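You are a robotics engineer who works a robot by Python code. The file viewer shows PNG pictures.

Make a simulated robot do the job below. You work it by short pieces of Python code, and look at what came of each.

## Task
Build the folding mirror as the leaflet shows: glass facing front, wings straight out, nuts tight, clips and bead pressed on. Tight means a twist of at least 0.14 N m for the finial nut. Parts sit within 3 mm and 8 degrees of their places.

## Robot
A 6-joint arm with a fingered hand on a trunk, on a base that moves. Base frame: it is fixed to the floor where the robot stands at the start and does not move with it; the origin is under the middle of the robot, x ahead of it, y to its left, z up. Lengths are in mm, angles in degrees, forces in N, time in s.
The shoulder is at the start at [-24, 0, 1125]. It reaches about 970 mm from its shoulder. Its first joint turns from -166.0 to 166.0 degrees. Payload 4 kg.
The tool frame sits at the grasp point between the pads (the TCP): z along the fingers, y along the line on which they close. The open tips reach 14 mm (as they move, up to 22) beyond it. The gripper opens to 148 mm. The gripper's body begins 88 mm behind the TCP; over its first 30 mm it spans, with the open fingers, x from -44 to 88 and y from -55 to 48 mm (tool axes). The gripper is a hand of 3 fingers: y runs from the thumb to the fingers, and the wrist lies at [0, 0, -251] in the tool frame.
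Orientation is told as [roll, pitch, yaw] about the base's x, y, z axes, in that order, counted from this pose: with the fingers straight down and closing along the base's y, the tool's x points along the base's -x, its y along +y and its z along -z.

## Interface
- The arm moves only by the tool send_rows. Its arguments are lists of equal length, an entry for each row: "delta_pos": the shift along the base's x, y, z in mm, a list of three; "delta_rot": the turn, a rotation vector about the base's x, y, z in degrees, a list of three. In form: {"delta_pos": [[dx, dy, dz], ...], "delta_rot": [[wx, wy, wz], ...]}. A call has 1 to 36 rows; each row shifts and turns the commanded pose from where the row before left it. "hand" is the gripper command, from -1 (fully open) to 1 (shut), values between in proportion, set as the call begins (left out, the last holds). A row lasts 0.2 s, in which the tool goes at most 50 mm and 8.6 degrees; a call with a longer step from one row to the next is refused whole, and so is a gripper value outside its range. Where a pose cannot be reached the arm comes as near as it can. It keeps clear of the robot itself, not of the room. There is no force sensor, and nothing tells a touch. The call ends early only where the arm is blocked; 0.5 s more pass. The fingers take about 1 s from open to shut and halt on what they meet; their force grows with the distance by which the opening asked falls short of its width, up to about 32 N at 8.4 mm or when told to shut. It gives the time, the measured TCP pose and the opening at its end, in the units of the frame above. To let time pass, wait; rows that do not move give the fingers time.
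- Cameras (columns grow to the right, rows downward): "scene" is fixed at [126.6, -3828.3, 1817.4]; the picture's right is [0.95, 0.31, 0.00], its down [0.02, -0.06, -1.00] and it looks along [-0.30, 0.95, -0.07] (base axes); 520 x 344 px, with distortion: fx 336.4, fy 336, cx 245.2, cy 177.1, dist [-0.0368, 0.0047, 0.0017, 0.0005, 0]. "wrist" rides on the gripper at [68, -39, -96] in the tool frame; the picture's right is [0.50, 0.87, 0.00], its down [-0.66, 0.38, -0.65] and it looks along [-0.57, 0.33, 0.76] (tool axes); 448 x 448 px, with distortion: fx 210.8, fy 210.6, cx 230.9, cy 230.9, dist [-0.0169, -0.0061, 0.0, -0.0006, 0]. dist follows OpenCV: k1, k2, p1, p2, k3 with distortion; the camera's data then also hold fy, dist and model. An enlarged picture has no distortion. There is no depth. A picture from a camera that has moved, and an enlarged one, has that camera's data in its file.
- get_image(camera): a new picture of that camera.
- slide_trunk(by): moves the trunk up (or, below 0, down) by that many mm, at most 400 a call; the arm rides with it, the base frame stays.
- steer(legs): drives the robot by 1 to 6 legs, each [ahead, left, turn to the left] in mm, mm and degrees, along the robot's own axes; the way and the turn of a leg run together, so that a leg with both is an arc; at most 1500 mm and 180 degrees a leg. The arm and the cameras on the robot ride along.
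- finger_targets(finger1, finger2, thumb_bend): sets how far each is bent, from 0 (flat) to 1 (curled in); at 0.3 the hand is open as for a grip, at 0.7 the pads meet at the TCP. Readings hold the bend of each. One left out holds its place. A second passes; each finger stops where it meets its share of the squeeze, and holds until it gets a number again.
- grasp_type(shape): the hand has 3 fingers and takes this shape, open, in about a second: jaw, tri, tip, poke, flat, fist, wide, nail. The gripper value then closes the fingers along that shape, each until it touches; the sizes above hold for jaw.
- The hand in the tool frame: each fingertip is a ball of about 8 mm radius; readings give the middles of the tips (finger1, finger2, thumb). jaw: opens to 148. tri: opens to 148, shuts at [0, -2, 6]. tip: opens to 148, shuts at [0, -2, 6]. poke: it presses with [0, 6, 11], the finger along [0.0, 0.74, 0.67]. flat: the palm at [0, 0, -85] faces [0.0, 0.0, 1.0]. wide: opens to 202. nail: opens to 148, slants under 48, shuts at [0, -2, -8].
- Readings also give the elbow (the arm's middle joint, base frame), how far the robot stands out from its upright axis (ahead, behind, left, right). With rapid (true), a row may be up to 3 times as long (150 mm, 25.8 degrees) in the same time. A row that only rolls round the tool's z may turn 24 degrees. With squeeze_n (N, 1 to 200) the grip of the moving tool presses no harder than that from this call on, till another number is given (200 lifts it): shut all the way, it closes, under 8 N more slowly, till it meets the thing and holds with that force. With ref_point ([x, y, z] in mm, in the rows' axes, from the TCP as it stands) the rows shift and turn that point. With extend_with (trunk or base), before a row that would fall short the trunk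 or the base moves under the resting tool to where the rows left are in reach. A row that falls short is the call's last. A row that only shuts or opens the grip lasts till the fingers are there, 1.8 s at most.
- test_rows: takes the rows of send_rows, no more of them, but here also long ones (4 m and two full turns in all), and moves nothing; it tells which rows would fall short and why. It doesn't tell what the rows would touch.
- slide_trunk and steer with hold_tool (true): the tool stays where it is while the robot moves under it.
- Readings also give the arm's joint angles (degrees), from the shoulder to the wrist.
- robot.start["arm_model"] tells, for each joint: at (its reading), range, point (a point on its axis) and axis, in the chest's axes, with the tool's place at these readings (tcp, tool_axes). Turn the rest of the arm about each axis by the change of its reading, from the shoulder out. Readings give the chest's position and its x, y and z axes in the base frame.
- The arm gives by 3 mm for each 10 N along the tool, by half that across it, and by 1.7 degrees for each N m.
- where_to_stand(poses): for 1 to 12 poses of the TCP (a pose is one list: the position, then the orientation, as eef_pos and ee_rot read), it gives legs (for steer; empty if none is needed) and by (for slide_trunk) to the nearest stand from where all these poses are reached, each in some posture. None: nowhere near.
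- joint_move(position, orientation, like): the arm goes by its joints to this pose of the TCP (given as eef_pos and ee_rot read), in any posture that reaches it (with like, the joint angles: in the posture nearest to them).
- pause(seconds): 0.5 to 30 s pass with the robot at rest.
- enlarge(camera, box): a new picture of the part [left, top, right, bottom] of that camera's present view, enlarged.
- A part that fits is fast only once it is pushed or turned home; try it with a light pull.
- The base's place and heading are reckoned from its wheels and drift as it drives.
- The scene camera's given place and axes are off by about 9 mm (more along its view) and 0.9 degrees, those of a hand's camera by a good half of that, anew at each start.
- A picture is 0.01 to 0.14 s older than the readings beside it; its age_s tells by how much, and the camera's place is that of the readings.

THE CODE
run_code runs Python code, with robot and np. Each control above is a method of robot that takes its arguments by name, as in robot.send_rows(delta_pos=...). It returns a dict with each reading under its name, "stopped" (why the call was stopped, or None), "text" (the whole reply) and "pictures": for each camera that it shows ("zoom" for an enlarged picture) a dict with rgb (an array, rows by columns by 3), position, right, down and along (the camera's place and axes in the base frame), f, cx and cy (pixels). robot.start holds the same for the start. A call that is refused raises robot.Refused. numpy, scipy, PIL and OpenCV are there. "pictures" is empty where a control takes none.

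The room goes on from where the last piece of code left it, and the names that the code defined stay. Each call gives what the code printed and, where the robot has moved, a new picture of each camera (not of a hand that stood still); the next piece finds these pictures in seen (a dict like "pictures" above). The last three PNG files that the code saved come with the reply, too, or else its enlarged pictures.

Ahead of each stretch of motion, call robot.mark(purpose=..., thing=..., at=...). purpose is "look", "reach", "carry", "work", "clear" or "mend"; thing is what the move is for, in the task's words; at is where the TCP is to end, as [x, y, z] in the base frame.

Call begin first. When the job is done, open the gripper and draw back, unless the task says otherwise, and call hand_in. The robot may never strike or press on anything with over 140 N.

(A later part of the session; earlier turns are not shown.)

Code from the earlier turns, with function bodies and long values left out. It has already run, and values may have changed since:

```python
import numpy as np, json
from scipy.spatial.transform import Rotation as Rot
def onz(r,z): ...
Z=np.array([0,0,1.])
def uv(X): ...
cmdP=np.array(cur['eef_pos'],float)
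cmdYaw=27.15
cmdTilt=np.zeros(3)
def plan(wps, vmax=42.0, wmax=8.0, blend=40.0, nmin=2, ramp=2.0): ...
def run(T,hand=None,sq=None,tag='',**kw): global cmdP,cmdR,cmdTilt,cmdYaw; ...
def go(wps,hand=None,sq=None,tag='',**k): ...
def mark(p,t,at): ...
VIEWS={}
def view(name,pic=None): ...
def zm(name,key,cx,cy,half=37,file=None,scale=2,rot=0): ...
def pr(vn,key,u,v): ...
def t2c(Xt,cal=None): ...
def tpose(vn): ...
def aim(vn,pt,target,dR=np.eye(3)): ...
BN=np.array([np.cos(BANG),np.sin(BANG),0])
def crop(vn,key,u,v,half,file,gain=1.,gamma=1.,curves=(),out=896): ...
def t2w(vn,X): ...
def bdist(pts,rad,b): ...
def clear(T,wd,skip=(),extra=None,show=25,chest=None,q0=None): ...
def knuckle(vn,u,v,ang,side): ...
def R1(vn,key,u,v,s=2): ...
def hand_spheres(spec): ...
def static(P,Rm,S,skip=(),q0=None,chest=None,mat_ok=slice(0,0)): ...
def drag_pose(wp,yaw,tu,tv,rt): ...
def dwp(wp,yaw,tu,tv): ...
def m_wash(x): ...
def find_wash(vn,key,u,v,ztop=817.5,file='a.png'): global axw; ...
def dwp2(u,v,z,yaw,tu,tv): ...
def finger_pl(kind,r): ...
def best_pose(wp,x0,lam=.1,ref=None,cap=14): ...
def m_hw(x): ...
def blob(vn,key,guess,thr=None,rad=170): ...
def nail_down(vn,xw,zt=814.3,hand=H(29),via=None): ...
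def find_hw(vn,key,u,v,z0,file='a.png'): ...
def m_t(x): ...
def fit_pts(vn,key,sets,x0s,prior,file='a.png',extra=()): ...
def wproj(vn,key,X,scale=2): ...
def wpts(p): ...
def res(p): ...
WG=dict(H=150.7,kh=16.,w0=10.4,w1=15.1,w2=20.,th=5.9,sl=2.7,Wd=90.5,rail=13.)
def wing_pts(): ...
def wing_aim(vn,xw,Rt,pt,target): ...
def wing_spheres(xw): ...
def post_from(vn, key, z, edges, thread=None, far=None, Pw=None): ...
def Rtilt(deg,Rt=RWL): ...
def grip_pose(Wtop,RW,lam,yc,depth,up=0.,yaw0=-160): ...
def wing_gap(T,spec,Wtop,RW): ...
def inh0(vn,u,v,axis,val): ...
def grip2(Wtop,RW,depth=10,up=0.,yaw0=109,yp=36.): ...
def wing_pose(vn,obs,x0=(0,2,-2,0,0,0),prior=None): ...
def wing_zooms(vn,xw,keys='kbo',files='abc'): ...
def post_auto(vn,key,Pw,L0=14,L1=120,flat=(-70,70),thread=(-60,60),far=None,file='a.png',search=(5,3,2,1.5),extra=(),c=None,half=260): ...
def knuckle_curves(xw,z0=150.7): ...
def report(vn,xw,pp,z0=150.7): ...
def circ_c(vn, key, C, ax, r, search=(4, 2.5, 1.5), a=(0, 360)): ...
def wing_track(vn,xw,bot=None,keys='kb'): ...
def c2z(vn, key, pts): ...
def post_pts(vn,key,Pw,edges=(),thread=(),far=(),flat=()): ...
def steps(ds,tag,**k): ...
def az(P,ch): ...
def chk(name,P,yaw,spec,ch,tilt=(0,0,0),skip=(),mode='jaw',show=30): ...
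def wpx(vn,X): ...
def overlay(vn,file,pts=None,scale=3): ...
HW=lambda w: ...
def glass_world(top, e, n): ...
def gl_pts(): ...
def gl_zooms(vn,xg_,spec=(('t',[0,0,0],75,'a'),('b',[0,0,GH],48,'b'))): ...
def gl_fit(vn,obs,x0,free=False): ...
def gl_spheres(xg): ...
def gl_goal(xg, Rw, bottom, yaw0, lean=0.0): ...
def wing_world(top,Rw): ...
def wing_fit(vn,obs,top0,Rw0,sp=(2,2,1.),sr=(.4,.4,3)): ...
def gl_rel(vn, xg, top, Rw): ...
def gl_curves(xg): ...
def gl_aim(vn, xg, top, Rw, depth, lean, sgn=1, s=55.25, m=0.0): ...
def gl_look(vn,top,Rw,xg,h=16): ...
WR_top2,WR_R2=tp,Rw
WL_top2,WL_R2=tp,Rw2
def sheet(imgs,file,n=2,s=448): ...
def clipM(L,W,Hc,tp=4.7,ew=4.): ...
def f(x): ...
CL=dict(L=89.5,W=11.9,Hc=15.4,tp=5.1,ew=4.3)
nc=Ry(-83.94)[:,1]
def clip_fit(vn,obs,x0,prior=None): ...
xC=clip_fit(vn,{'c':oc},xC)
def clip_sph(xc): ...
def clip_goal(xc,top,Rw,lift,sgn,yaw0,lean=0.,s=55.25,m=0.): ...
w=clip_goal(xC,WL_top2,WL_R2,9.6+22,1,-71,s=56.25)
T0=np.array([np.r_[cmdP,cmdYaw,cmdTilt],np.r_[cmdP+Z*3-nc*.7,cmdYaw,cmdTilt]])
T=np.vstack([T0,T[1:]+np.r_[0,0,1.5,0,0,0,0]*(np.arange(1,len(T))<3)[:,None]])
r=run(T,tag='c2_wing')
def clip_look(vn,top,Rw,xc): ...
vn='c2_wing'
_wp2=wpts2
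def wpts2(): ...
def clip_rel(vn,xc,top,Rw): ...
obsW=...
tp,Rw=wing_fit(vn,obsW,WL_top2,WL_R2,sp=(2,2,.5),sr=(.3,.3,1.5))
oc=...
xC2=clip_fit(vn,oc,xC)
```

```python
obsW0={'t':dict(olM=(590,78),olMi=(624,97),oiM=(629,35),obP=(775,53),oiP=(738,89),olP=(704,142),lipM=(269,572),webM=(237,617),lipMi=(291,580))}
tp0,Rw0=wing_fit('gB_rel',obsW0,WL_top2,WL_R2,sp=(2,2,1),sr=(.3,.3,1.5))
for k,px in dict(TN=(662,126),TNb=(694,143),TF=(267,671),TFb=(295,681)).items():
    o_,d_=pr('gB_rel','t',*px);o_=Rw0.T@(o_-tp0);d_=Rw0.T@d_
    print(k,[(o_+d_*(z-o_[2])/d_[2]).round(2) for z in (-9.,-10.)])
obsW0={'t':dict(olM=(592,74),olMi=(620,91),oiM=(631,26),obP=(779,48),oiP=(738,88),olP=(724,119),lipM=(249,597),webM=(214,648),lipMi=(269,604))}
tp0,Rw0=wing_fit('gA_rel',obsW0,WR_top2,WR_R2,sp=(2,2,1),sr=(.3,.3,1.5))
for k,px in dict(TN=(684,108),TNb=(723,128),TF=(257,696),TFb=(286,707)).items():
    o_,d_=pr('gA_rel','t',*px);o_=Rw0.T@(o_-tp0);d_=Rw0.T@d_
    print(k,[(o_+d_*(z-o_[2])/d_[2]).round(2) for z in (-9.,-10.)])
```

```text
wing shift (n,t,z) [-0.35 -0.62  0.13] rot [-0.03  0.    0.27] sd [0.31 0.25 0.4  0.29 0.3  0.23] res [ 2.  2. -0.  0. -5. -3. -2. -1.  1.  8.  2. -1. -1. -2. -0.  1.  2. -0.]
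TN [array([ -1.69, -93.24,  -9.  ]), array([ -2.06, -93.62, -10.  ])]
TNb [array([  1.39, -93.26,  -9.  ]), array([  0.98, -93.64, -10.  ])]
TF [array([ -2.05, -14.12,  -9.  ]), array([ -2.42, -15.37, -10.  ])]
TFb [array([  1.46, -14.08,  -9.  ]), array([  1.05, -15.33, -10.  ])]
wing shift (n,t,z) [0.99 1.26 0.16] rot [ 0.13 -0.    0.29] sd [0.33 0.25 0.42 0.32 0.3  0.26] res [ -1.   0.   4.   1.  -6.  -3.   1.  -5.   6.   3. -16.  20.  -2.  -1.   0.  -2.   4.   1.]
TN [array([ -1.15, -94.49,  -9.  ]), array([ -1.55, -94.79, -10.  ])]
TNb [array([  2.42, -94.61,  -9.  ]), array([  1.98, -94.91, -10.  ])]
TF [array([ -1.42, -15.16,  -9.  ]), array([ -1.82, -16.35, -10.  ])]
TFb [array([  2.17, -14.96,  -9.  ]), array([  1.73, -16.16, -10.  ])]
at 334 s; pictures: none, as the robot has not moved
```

```python
def clip_aim(vn,xc,top,Rw,lift,sgn=1,lean=0.,s=55.25,m=0.):
    ex=-Rw[:,1]*sgn;Rc=np.array([ex,np.cross(Rw[:,2],ex),Rw[:,2]]).T@Rot.from_rotvec([0,np.radians(lean),0]).as_matrix()
    Rg=Rot.from_rotvec(np.radians(xc[3:])).as_matrix();Rm,_=tpose(vn);dR=Rc@(Rm@Rg).T
    print('dR',np.degrees(Rot.from_matrix(dR).as_rotvec()).round(2))
    return aim(vn,xc[:3]+Rg@[0,0,CL['Hc']],top+Rw@[m,-s,-lift],dR)
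xC=xC2;WL_top2,WL_R2=tp,Rw
w=clip_aim(vn,xC,tp,Rw,14.5,1,lean=-.7,s=54.8,m=-.4);print(uv(w[0]-cmdP),w[1:])
T=plan([w],vmax=6);clear(T,15,show=15)
r=run(T,tag='c2_near')
def clip_look2(vn,top,Rw,xc):
    view(vn)['sp']=(1.5,.2);WW={k:top+Rw@p for k,p in wpts2().items()};Rr=Rot.from_rotvec(np.radians(xc[3:]))
    px=lambda X:t2c(xc[:3]+Rr.apply(X))[0]*VIEWS[vn]['pic']['f']+[230.9,230.9]
    n=(px([44,0,4])+wpx(vn,WW['obM'])[0][0])/2;zm(vn,'olP',n[0]+3,n[1]+3,30,'a.png')
    n=px([-44,-3,4]);zm(vn,'p',n[0],n[1]+3,30,'b.png')
    n=wpx(vn,WW['oM'])[0][0];zm(vn,'lo',n[0],n[1],15,'c.png')
clip_look2('c2_near',tp,Rw,xC)
```

```text
dR [ 2.81 -1.26 -1.48]
[ -0.43  -2.74 -13.89] (np.float64(-69.08475475882034), array([2.77, 1.41, 0.  ]))
clearance {'gL': (8.1, 5.0, 'finger'), 'postL': (9.8, 5.0, 'finger')} rows 5 | q min [ 20.  -9.   0. 134.   4.  46. -21.] max [ 22.  -8.   0. 136.   8.  50. -16.]
c2_near t 334.9 pos [655.1, 124.5, 1031.2] uv [ 640.22 -186.48 1031.2 ] rot [-0.5, 3.1, -69.1] w 15.2 j [22.2, -8.1, 0.0, 136.4, 8.1, 46.2, -20.5] stop None
   err(meas-cmd) uv [-1.13 -0.11 -1.26] rot [-0.05  0.16  0.  ] chest [337.1, 60.7, 1130.4]
at 335 s; pictures: scene, wrist, a.png, b.png, c.png
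```

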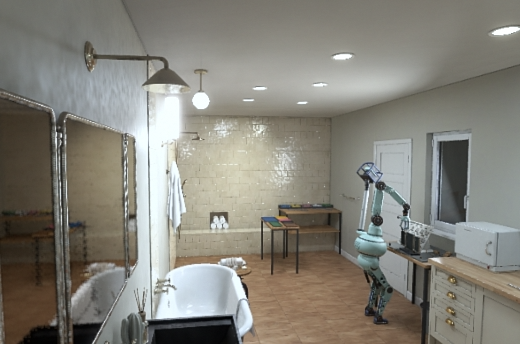

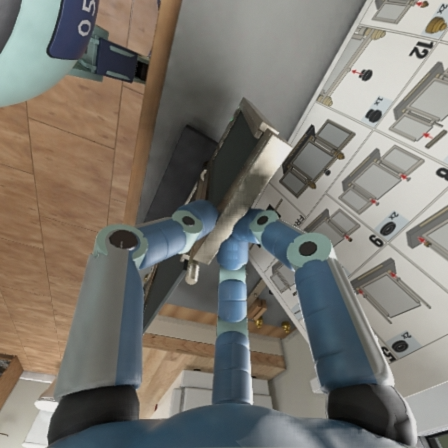

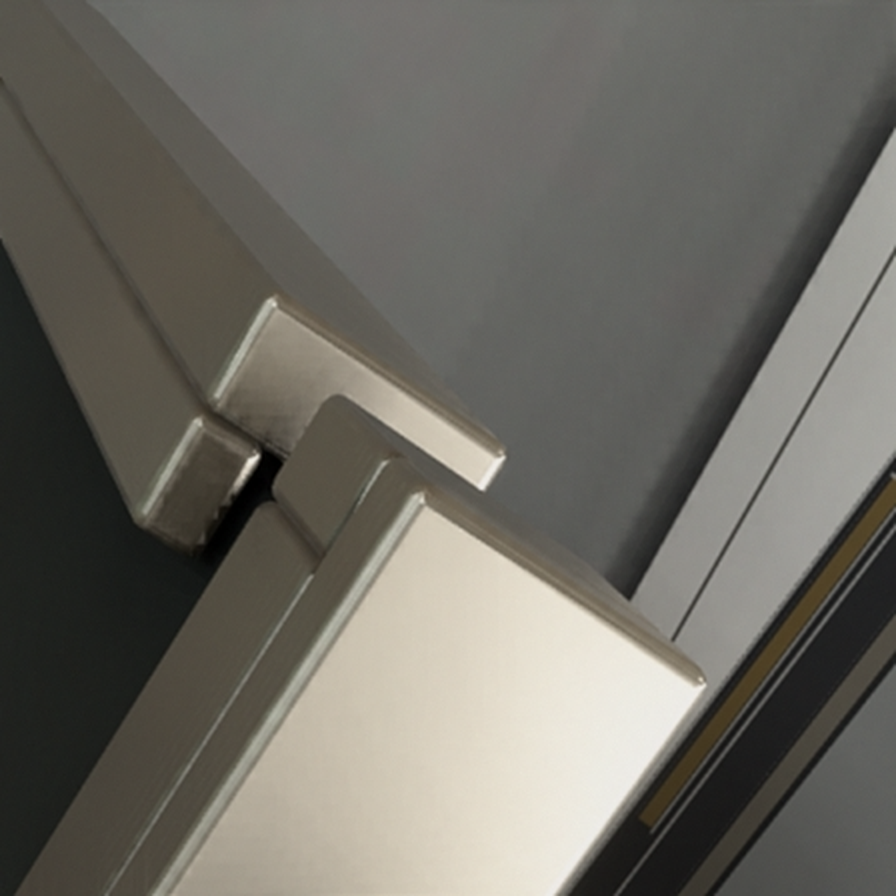

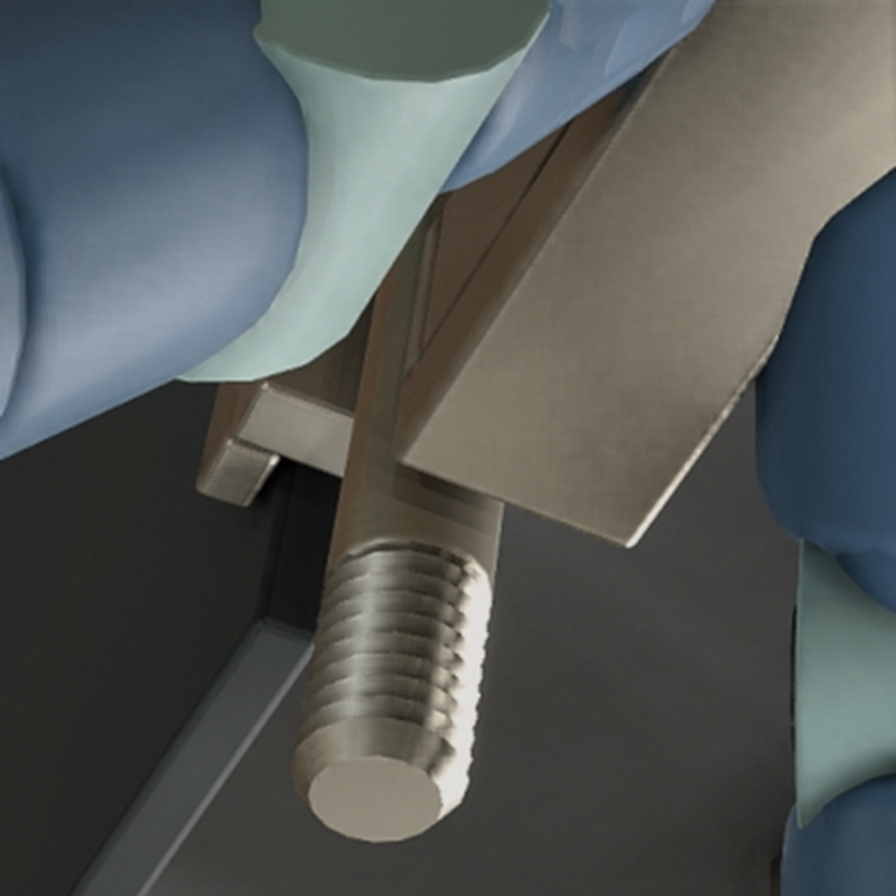

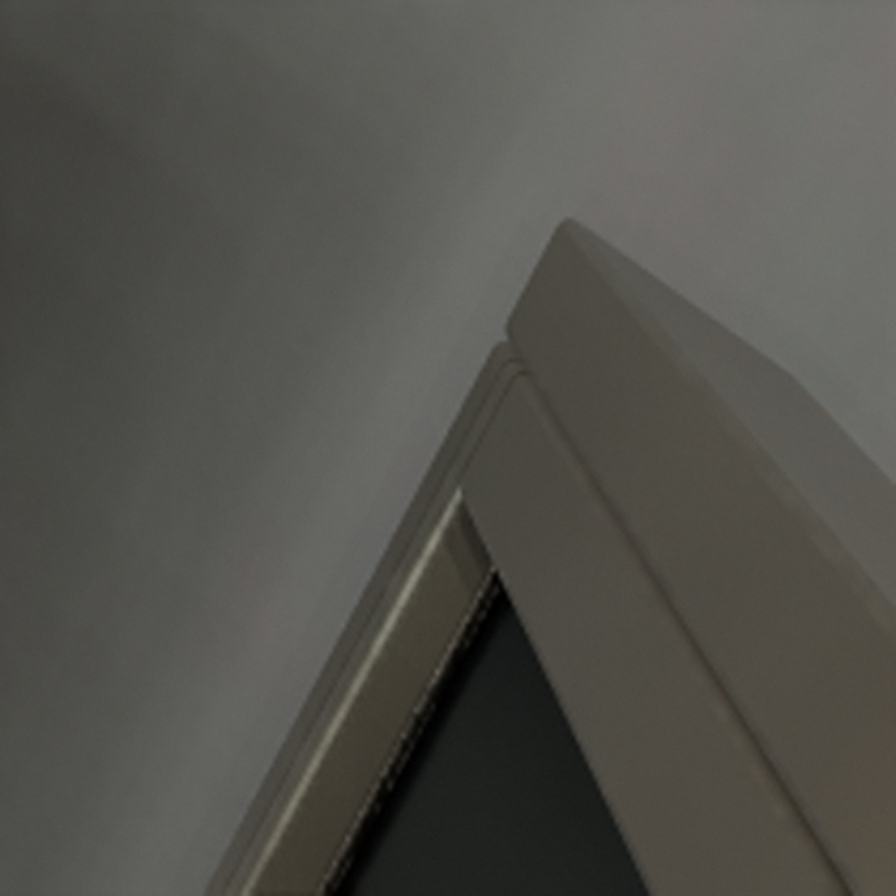

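```python
vn='c2_near'
obsW={'p':dict(post=(376,798)),'lo':dict(ob0M=(569,212),ob0P=(793,376),oM=(461,486)),
 'olP':dict(obM=(273,292),obP=(510,453),oiM=(206,411),olM=(132,523),olMi=(196,562))}
tp,Rw=wing_fit(vn,obsW,WL_top2,WL_R2,sp=(2,2,.5),sr=(.3,.3,.7))
CL=dict(L=89.7,W=11.8,Hc=15.2,tp=4.8,ew=4.6)
oc={'olP':dict(TNc=(423,488),TNo=(711,684),BNc=(333,388),SNc=(389,455),GNc=(266,498),ENc=(314,570)),'p':dict(TFc=(393,459),TFo=(629,549),EFc=(419,356))}
xC2=clip_fit(vn,oc,xC)
o=clip_rel(vn,xC2,tp,Rw)
print('wing yaw',np.degrees(np.arctan2(-Rw[1,1],-Rw[0,1]))-90)
```

```text
wing shift (n,t,z) [ 1.15 -0.68 -0.78] rot [-0.    0.04  0.09] sd [0.14 0.08 0.2  0.05 0.05 0.1 ] res [ 0.  1. -4. -1.  9.  5. -0. -1. -0.  0.  1.  5. -3. -5.  0. -2.  1.  1.]
clip [14.   -5.69 -0.78  0.04 -4.23  0.73] sd [0.04 0.07 0.18 0.31 0.2  0.09] res [  0.   -0.1   0.6  -1.    0.9  -0.6   3.5  -1.5  -8.2  11.2  -5.1  13.7  -0.8   3.3  -0.8  -0.3  26.1 -32.9] bottom mid [12.88 -5.7  14.38]
{'Bx': array([  0.29,  99.67, -14.42]), 'B_x': array([  0.68,   9.98, -15.64]), 'Tx': array([  0.44,  99.87, -29.62]), 'T_x': array([  0.83,  10.18, -30.84])}
wing yaw 19.919948080746963
at 335 s; pictures: none, as the robot has not moved
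```

```python
def clip_curves(xc):
    M=clipM(CL['L'],CL['W'],CL['Hc'],CL['tp'],CL['ew']);Rr=Rot.from_rotvec(np.radians(xc[3:]));c=[]
    for a,b in (('TNc','TFc'),('TNc','TNo'),('TFc','TFo'),('TNo','TFo'),('TNc','BNc'),('TFc','BFc'),('BNc','BFc'),('SNc','SFc'),('ENc','GNc'),('EFc','GFc')):
        c.append((t2c(xc[:3]+Rr.apply(np.linspace(M[a],M[b],20))),'red'))
    return c
crop(vn,'p',470,340,170,'a.png',gamma=.6)
crop(vn,'p',470,340,170,'b.png',gamma=.6,curves=clip_curves(xC2))
crop('c2_down','c',230,700,90,'c.png',gamma=.6)
```

```text
at 335 s; pictures: a.png, b.png, c.png
```

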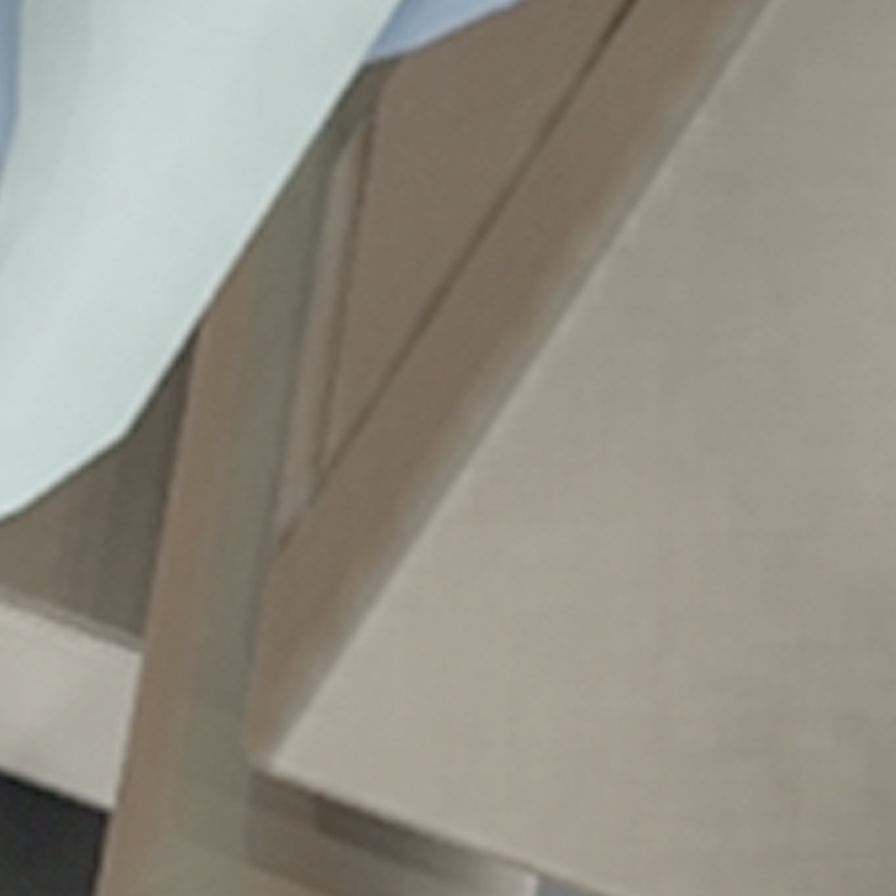

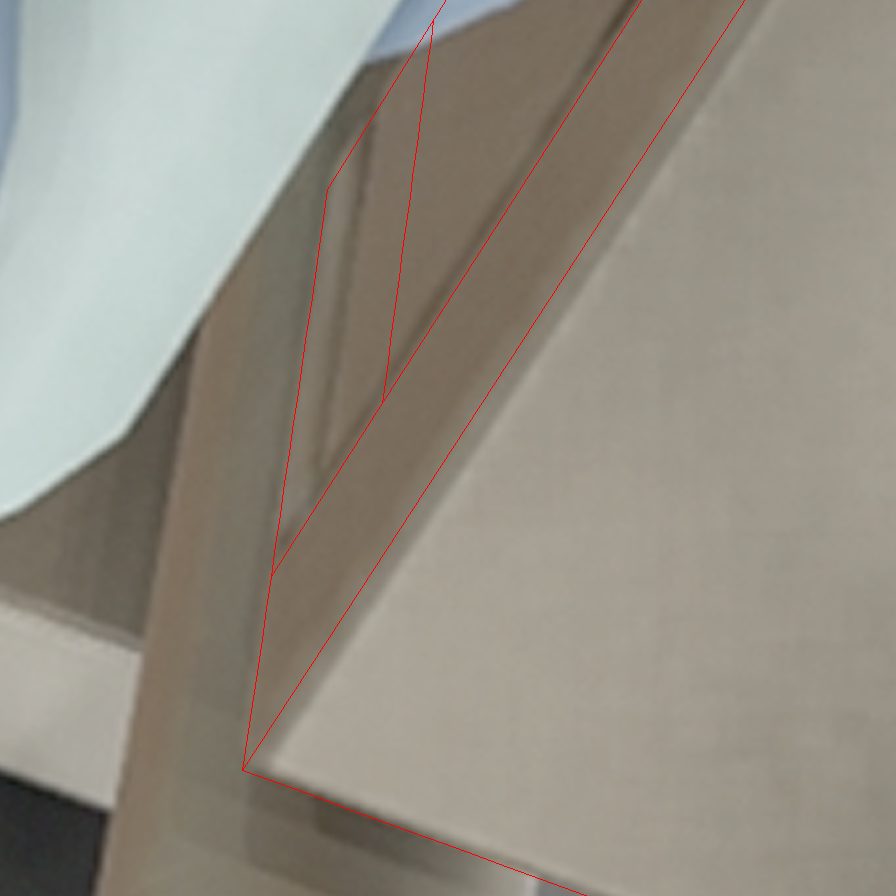

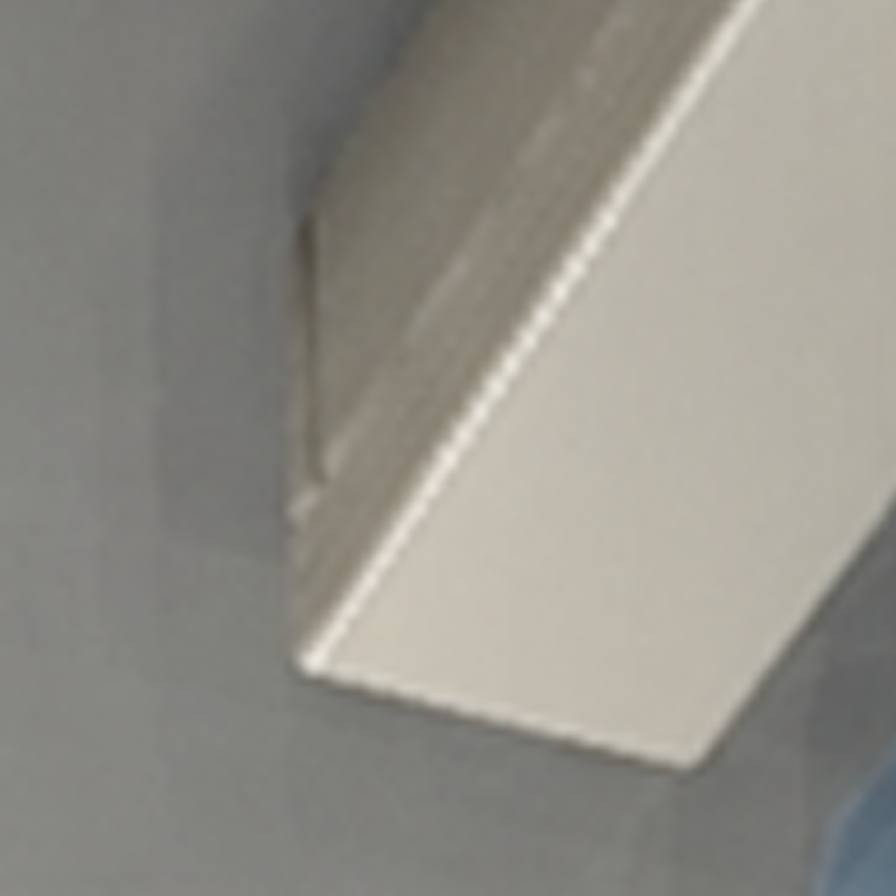

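```python
zm(vn,'L1',320,165,45,'a.png',rot=-130);zm(vn,'L2',385,190,55,'b.png',rot=-130);zm(vn,'L3',350,75,55,'c.png',rot=-130)
```

```text
at 335 s; pictures: a.png, b.png, c.png
```

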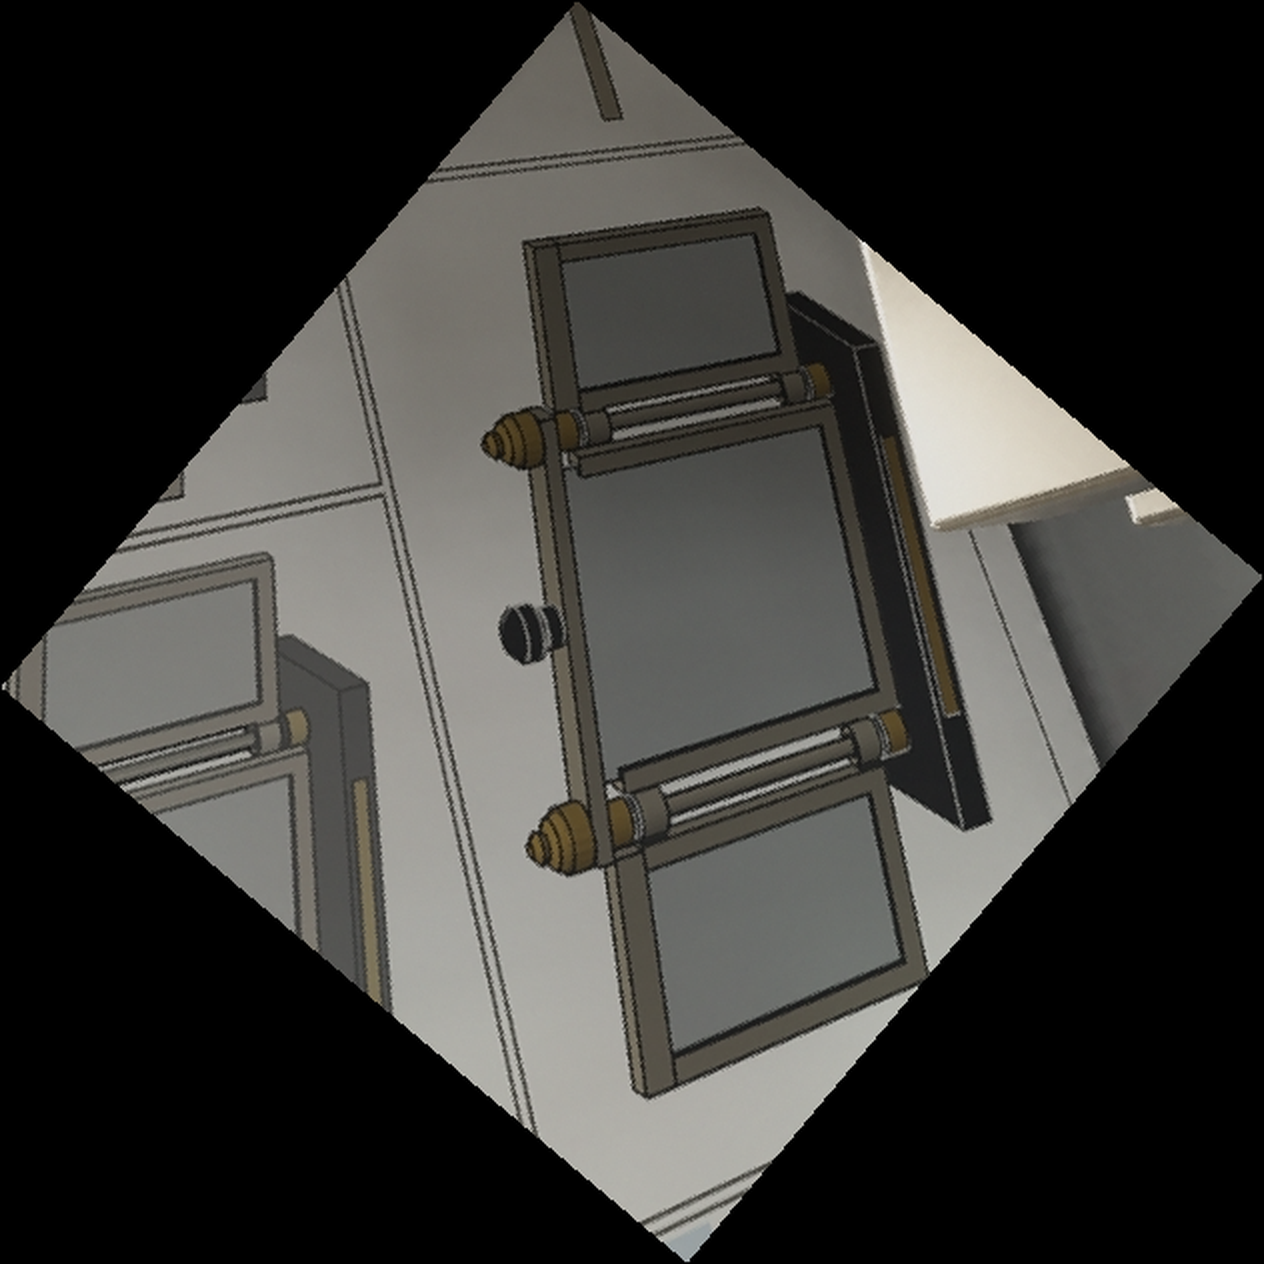

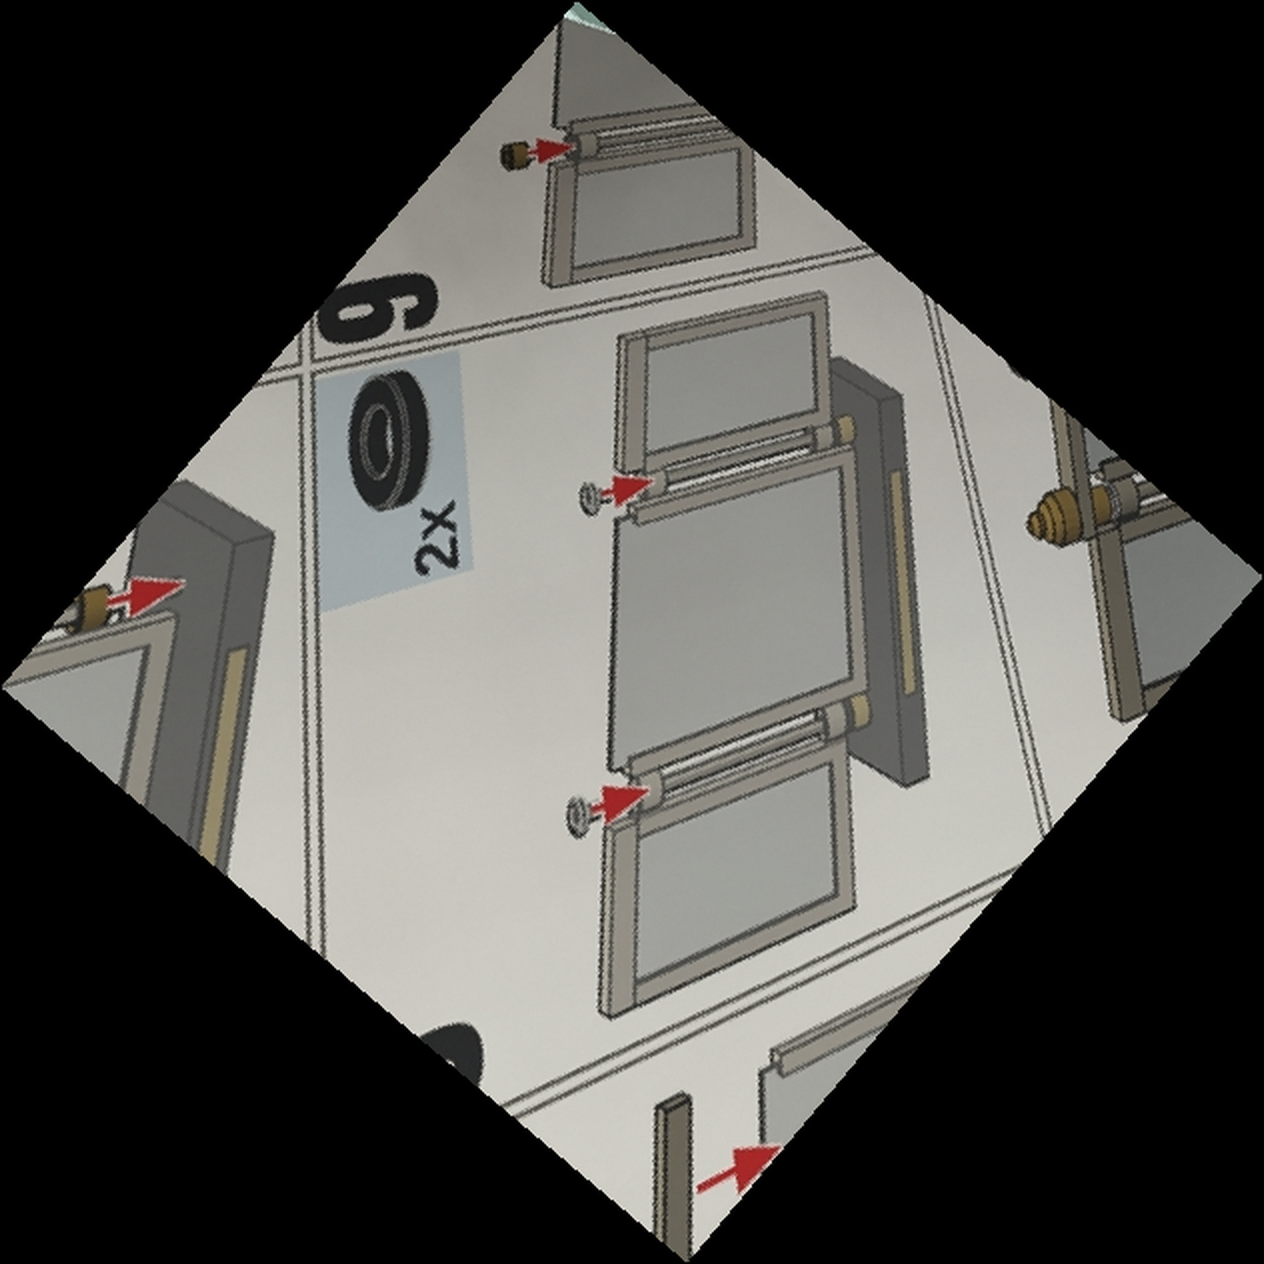

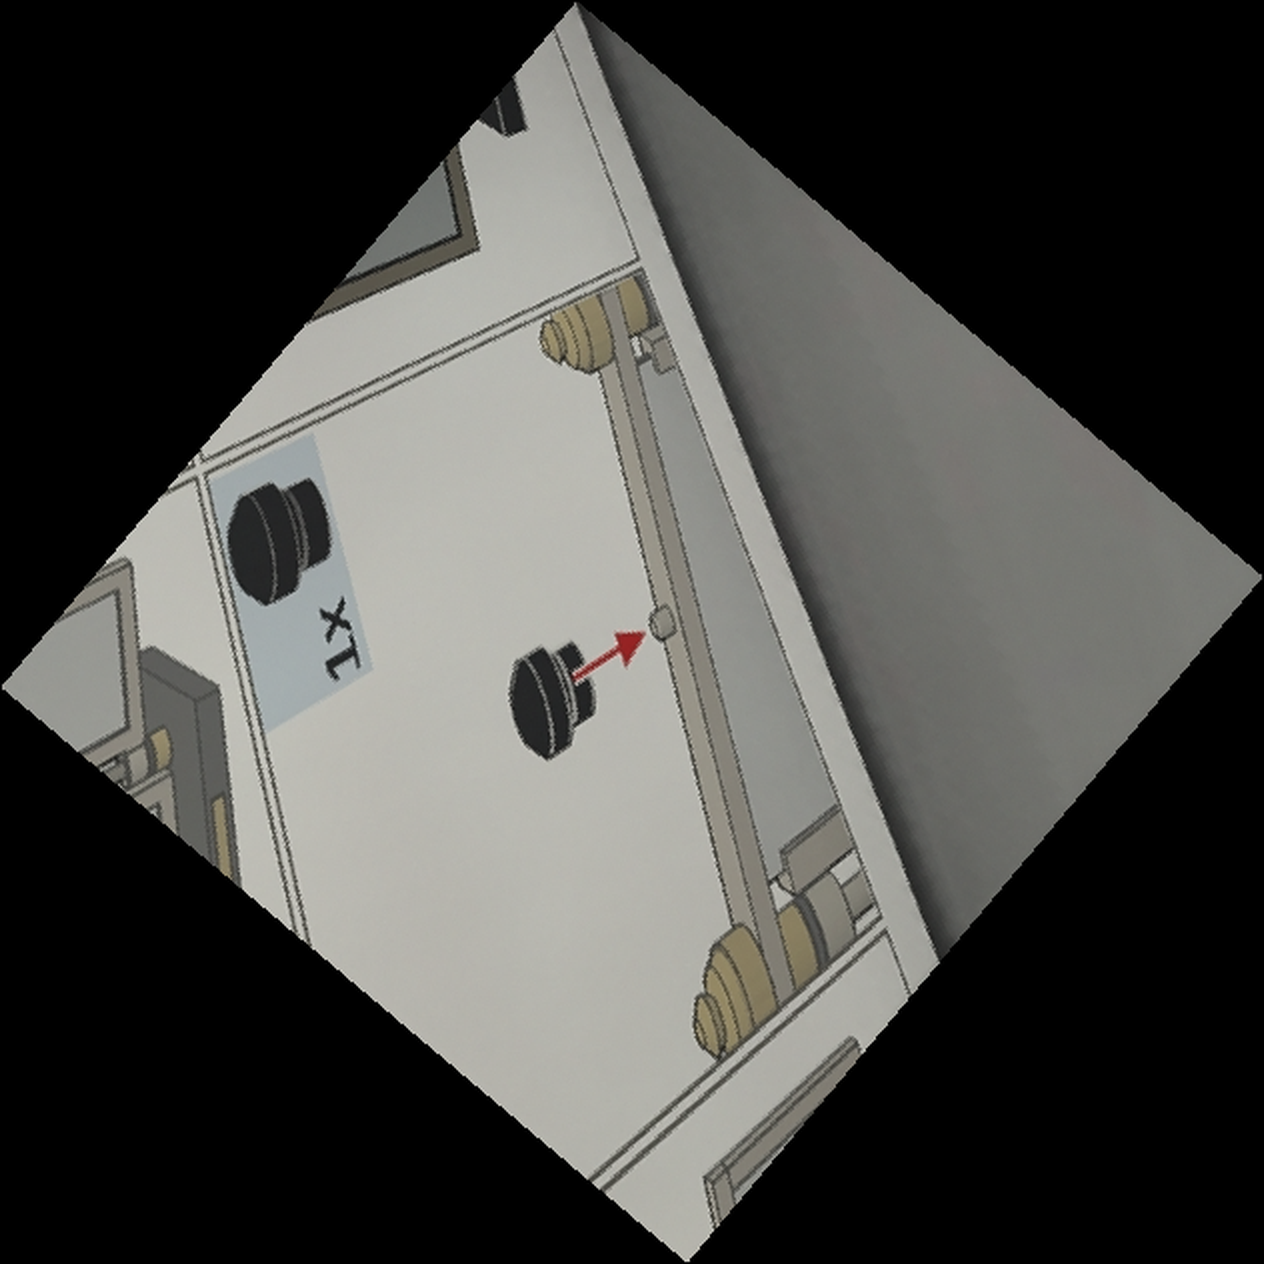

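```python
CL=dict(L=88.2,W=11.8,Hc=15.2,tp=4.9,ew=4.0)
oc={'olP':dict(TNc=(423,488),TNo=(711,684),BNc=(333,388),SNc=(389,455),GNc=(266,498),ENc=(314,570)),'p':dict(TFc=(393,459),TFo=(629,549),BFc=c2z(vn,'p',[(328,188)])[0])}
xC2=clip_fit(vn,oc,xC)
o=clip_rel(vn,xC2,tp,Rw)
```

```text
clip [14.86 -6.11 -1.9  -0.35 -4.69  0.88] sd [0.04 0.09 0.2  0.25 0.23 0.08] res [-2.  -0.3  0.9  1.9 -1.2  3.3  0.8 -1.  -1.1  0.1  2.4 -1.7 -1.7  0.7  1.4  0.2  0.5 -2.4] bottom mid [13.62 -6.03 13.25]
{'Bx': array([  0.09,  99.57, -15.26]), 'B_x': array([  0.23,  11.39, -17.15]), 'Tx': array([  0.14,  99.9 , -30.46]), 'T_x': array([  0.27,  11.72, -32.35])}
at 335 s; pictures: none, as the robot has not moved
```

```python
xC=xC2;WL_top2,WL_R2=tp,Rw
mark('work','clip',cmdP-Z*17)
r=steps([-BN*.3-Z*2.5,-BN*.4-Z*5,-BN*.4-Z*7.5],'c2_in')
clip_look2('c2_in',tp,Rw,xC)
```

```text
c2_in t 336.0 pos [656.7, 125.2, 1023.0] uv [ 641.96 -186.58 1023.  ] rot [-0.4, 3.2, -69.1] w 15.2 j [22.1, -7.2, 0.0, 137.0, 8.2, 44.6, -20.7] stop None
   err(meas-cmd) uv [ 1.01 -0.27 -1.96] rot [ 0.08  0.1  -0.  ] chest [337.1, 60.7, 1130.4]
at 336 s; pictures: scene, wrist, a.png, b.png, c.png
```

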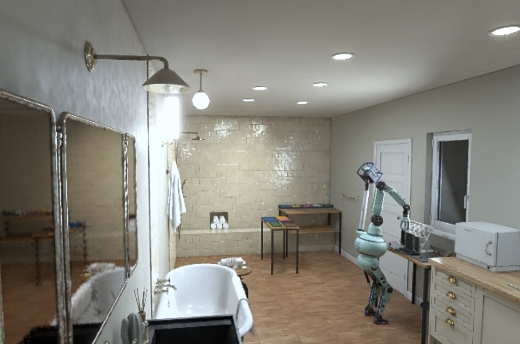

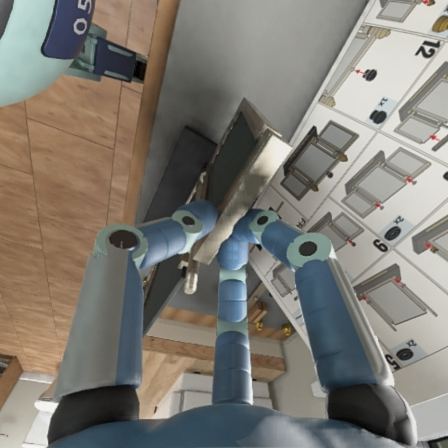

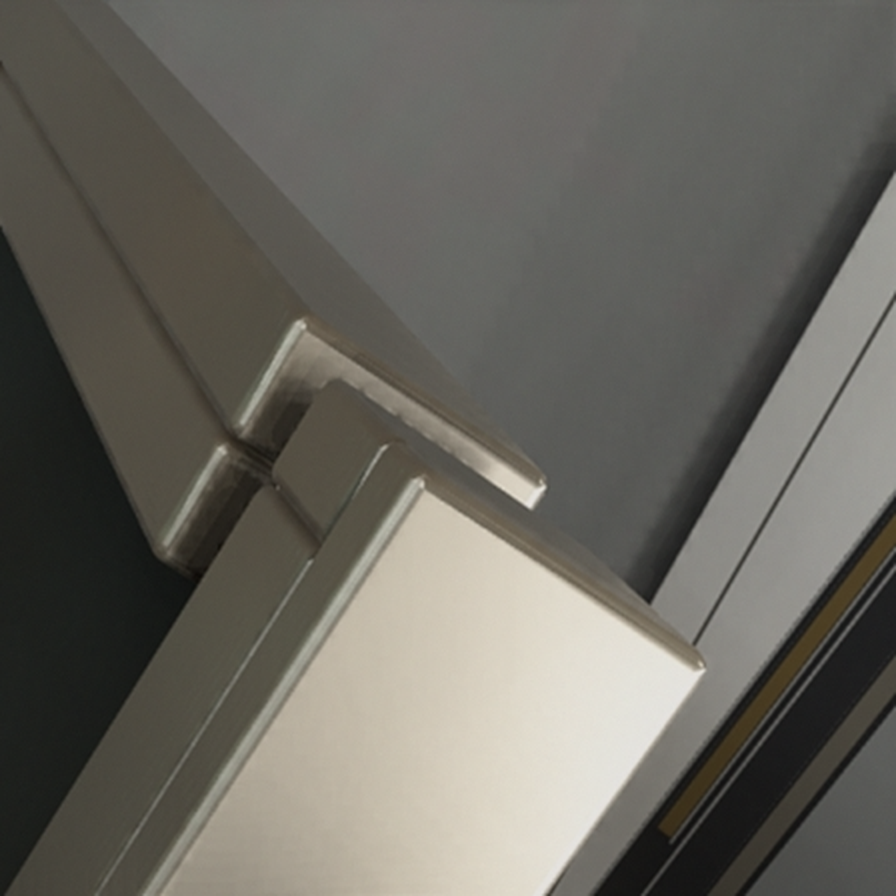

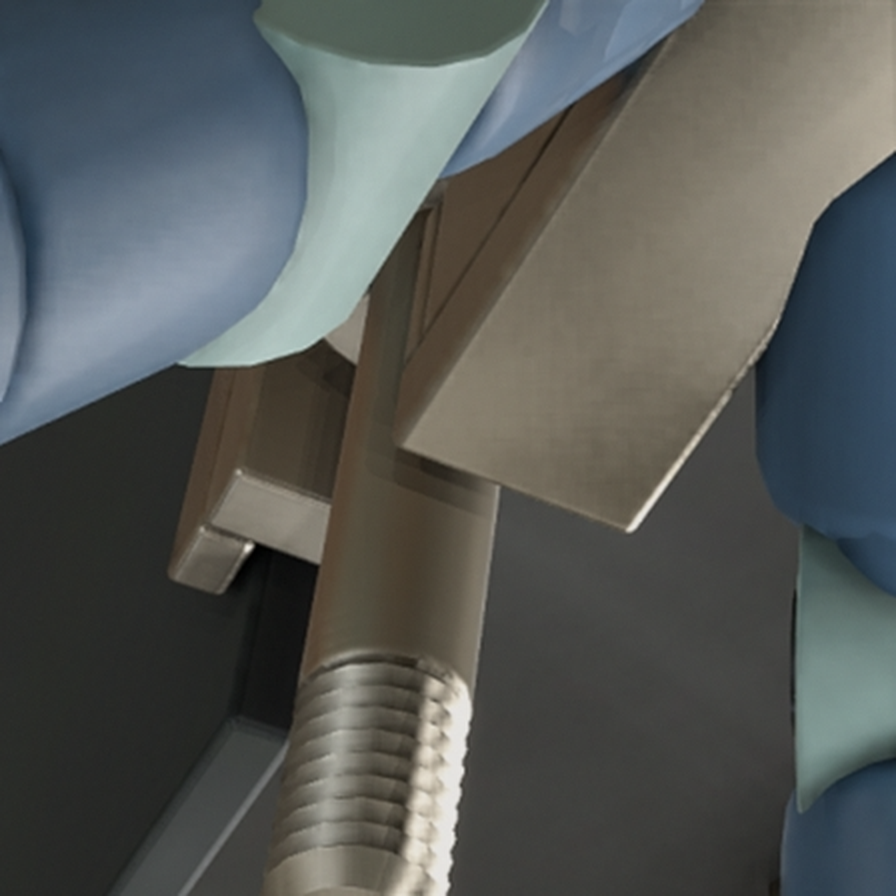

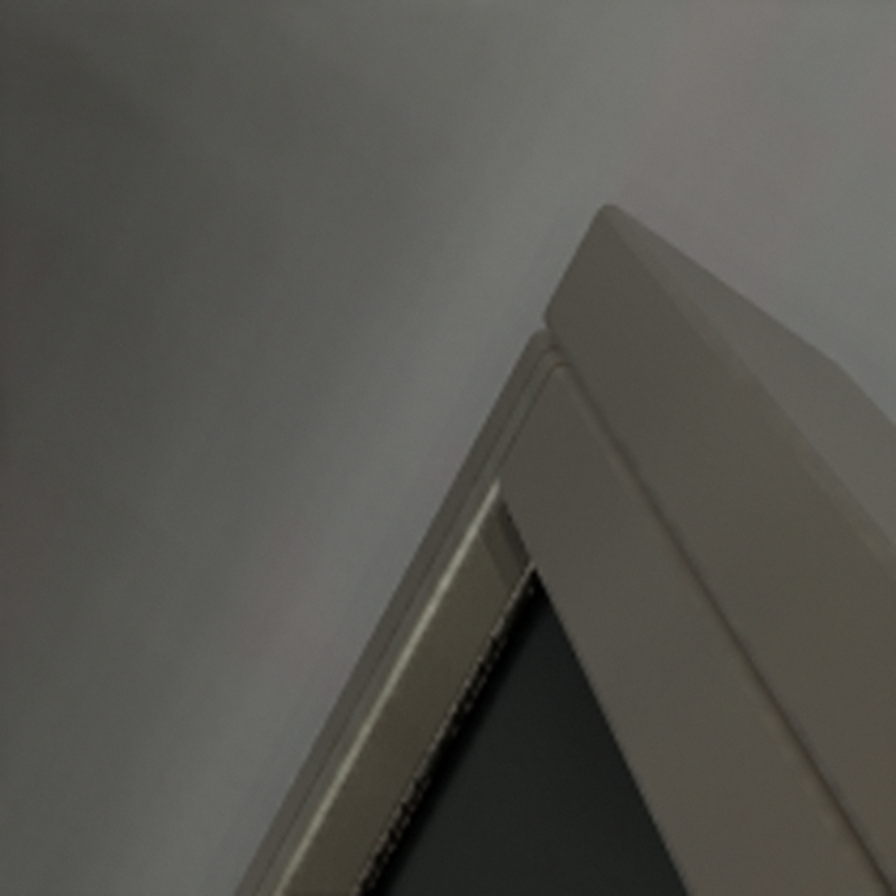

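```python
XM={}
_wp3=wpts2
def wpts2():
    M=_wp3();M.update(XM);return M
for k,px in dict(cc=(267,383),cl=(197,488)).items():
    XM[k]=WL_R2.T@(onz(pr('c2_near','p',*px),WL_top2[2]+6.5)-WL_top2);print(XM[k])
vn='c2_in'
obsW={'p':dict(cc=(239,468),cl=(168,577)),'lo':dict(ob0M=(607,198),ob0P=(836,364),oM=(498,479)),
 'olP':dict(obM=(303,315),obP=(550,481),oiM=(232,438),olM=(156,556))}
tp,Rw=wing_fit(vn,obsW,WL_top2,WL_R2,sp=(2,2,.5),sr=(.3,.3,.7))
oc={'olP':dict(TNc=(423,473),TNo=(711,669),BNc=(333,373),SNc=(389,440),GNc=(266,483),ENc=(314,555)),'p':dict(TFc=(393,444),TFo=(629,534))}
xC2=clip_fit(vn,oc,xC)
o=clip_rel(vn,xC,tp,Rw)
```

```text
[-5.91 11.27 -6.45]
[-6.13 20.66 -6.4 ]
wing shift (n,t,z) [0.77 0.06 0.92] rot [ 0.05 -0.   -0.1 ] sd [0.11 0.07 0.2  0.05 0.05 0.08] res [ 1.  1.  0. -3. -3. -2. 10.  7. -1. -1.  1.  1.  4.  9. -3. -3. -2. -1.]
clip [14.87 -6.15 -2.   -0.47 -4.52  0.81] sd [0.04 0.09 0.21 0.29 0.25 0.11] res [-3.  -0.1  1.   2.4 -0.7  2.7  0.4 -1.1 -0.6 -0.3  1.8 -1.5 -1.3  0.   1.8 -0.3] bottom mid [13.67 -6.03 13.15]
{'Bx': array([ 0.16, 99.56, -7.43]), 'B_x': array([ 0.45, 11.38, -9.36]), 'Tx': array([  0.18,  99.89, -22.62]), 'T_x': array([  0.47,  11.71, -24.56])}
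at 336 s; pictures: none, as the robot has not moved
```

```python
WL_top2,WL_R2=tp,Rw
w1=clip_aim(vn,xC,tp,Rw,5,1,lean=-.3,s=55.6,m=-.1);w2=clip_aim(vn,xC,tp,Rw,2,1,lean=0,s=55.7,m=-.1);print(uv(w1[0]-cmdP),uv(w2[0]-cmdP))
r=go([w1,w2],vmax=3,blend=2,tag='c2_in2');print(r['fingertips'])
clip_look2('c2_in2',tp,Rw,xC)
```

```text
dR [ 0.93  0.23 -0.18]
dR [ 1.22  0.33 -0.18]
[-0.48 -0.05 -3.62] [-0.47 -0.03 -6.7 ]
c2_in2 t 337.1 pos [655.5, 125.9, 1017.2] uv [ 641.21 -185.41 1017.2 ] rot [-0.4, 4.2, -69.1] w 15.4 j [23.0, -6.3, 0.0, 137.5, 10.2, 43.7, -23.3] stop None
   err(meas-cmd) uv [ 0.73  0.93 -1.07] rot [-0.2   0.13  0.18] chest [337.1, 60.6, 1130.4]
[[4.7, 3.4, 5.1], [-5.1, 4.3, 1.7], [0.4, -17.2, 5.4]]
at 337 s; pictures: scene, wrist, a.png, b.png, c.png
```

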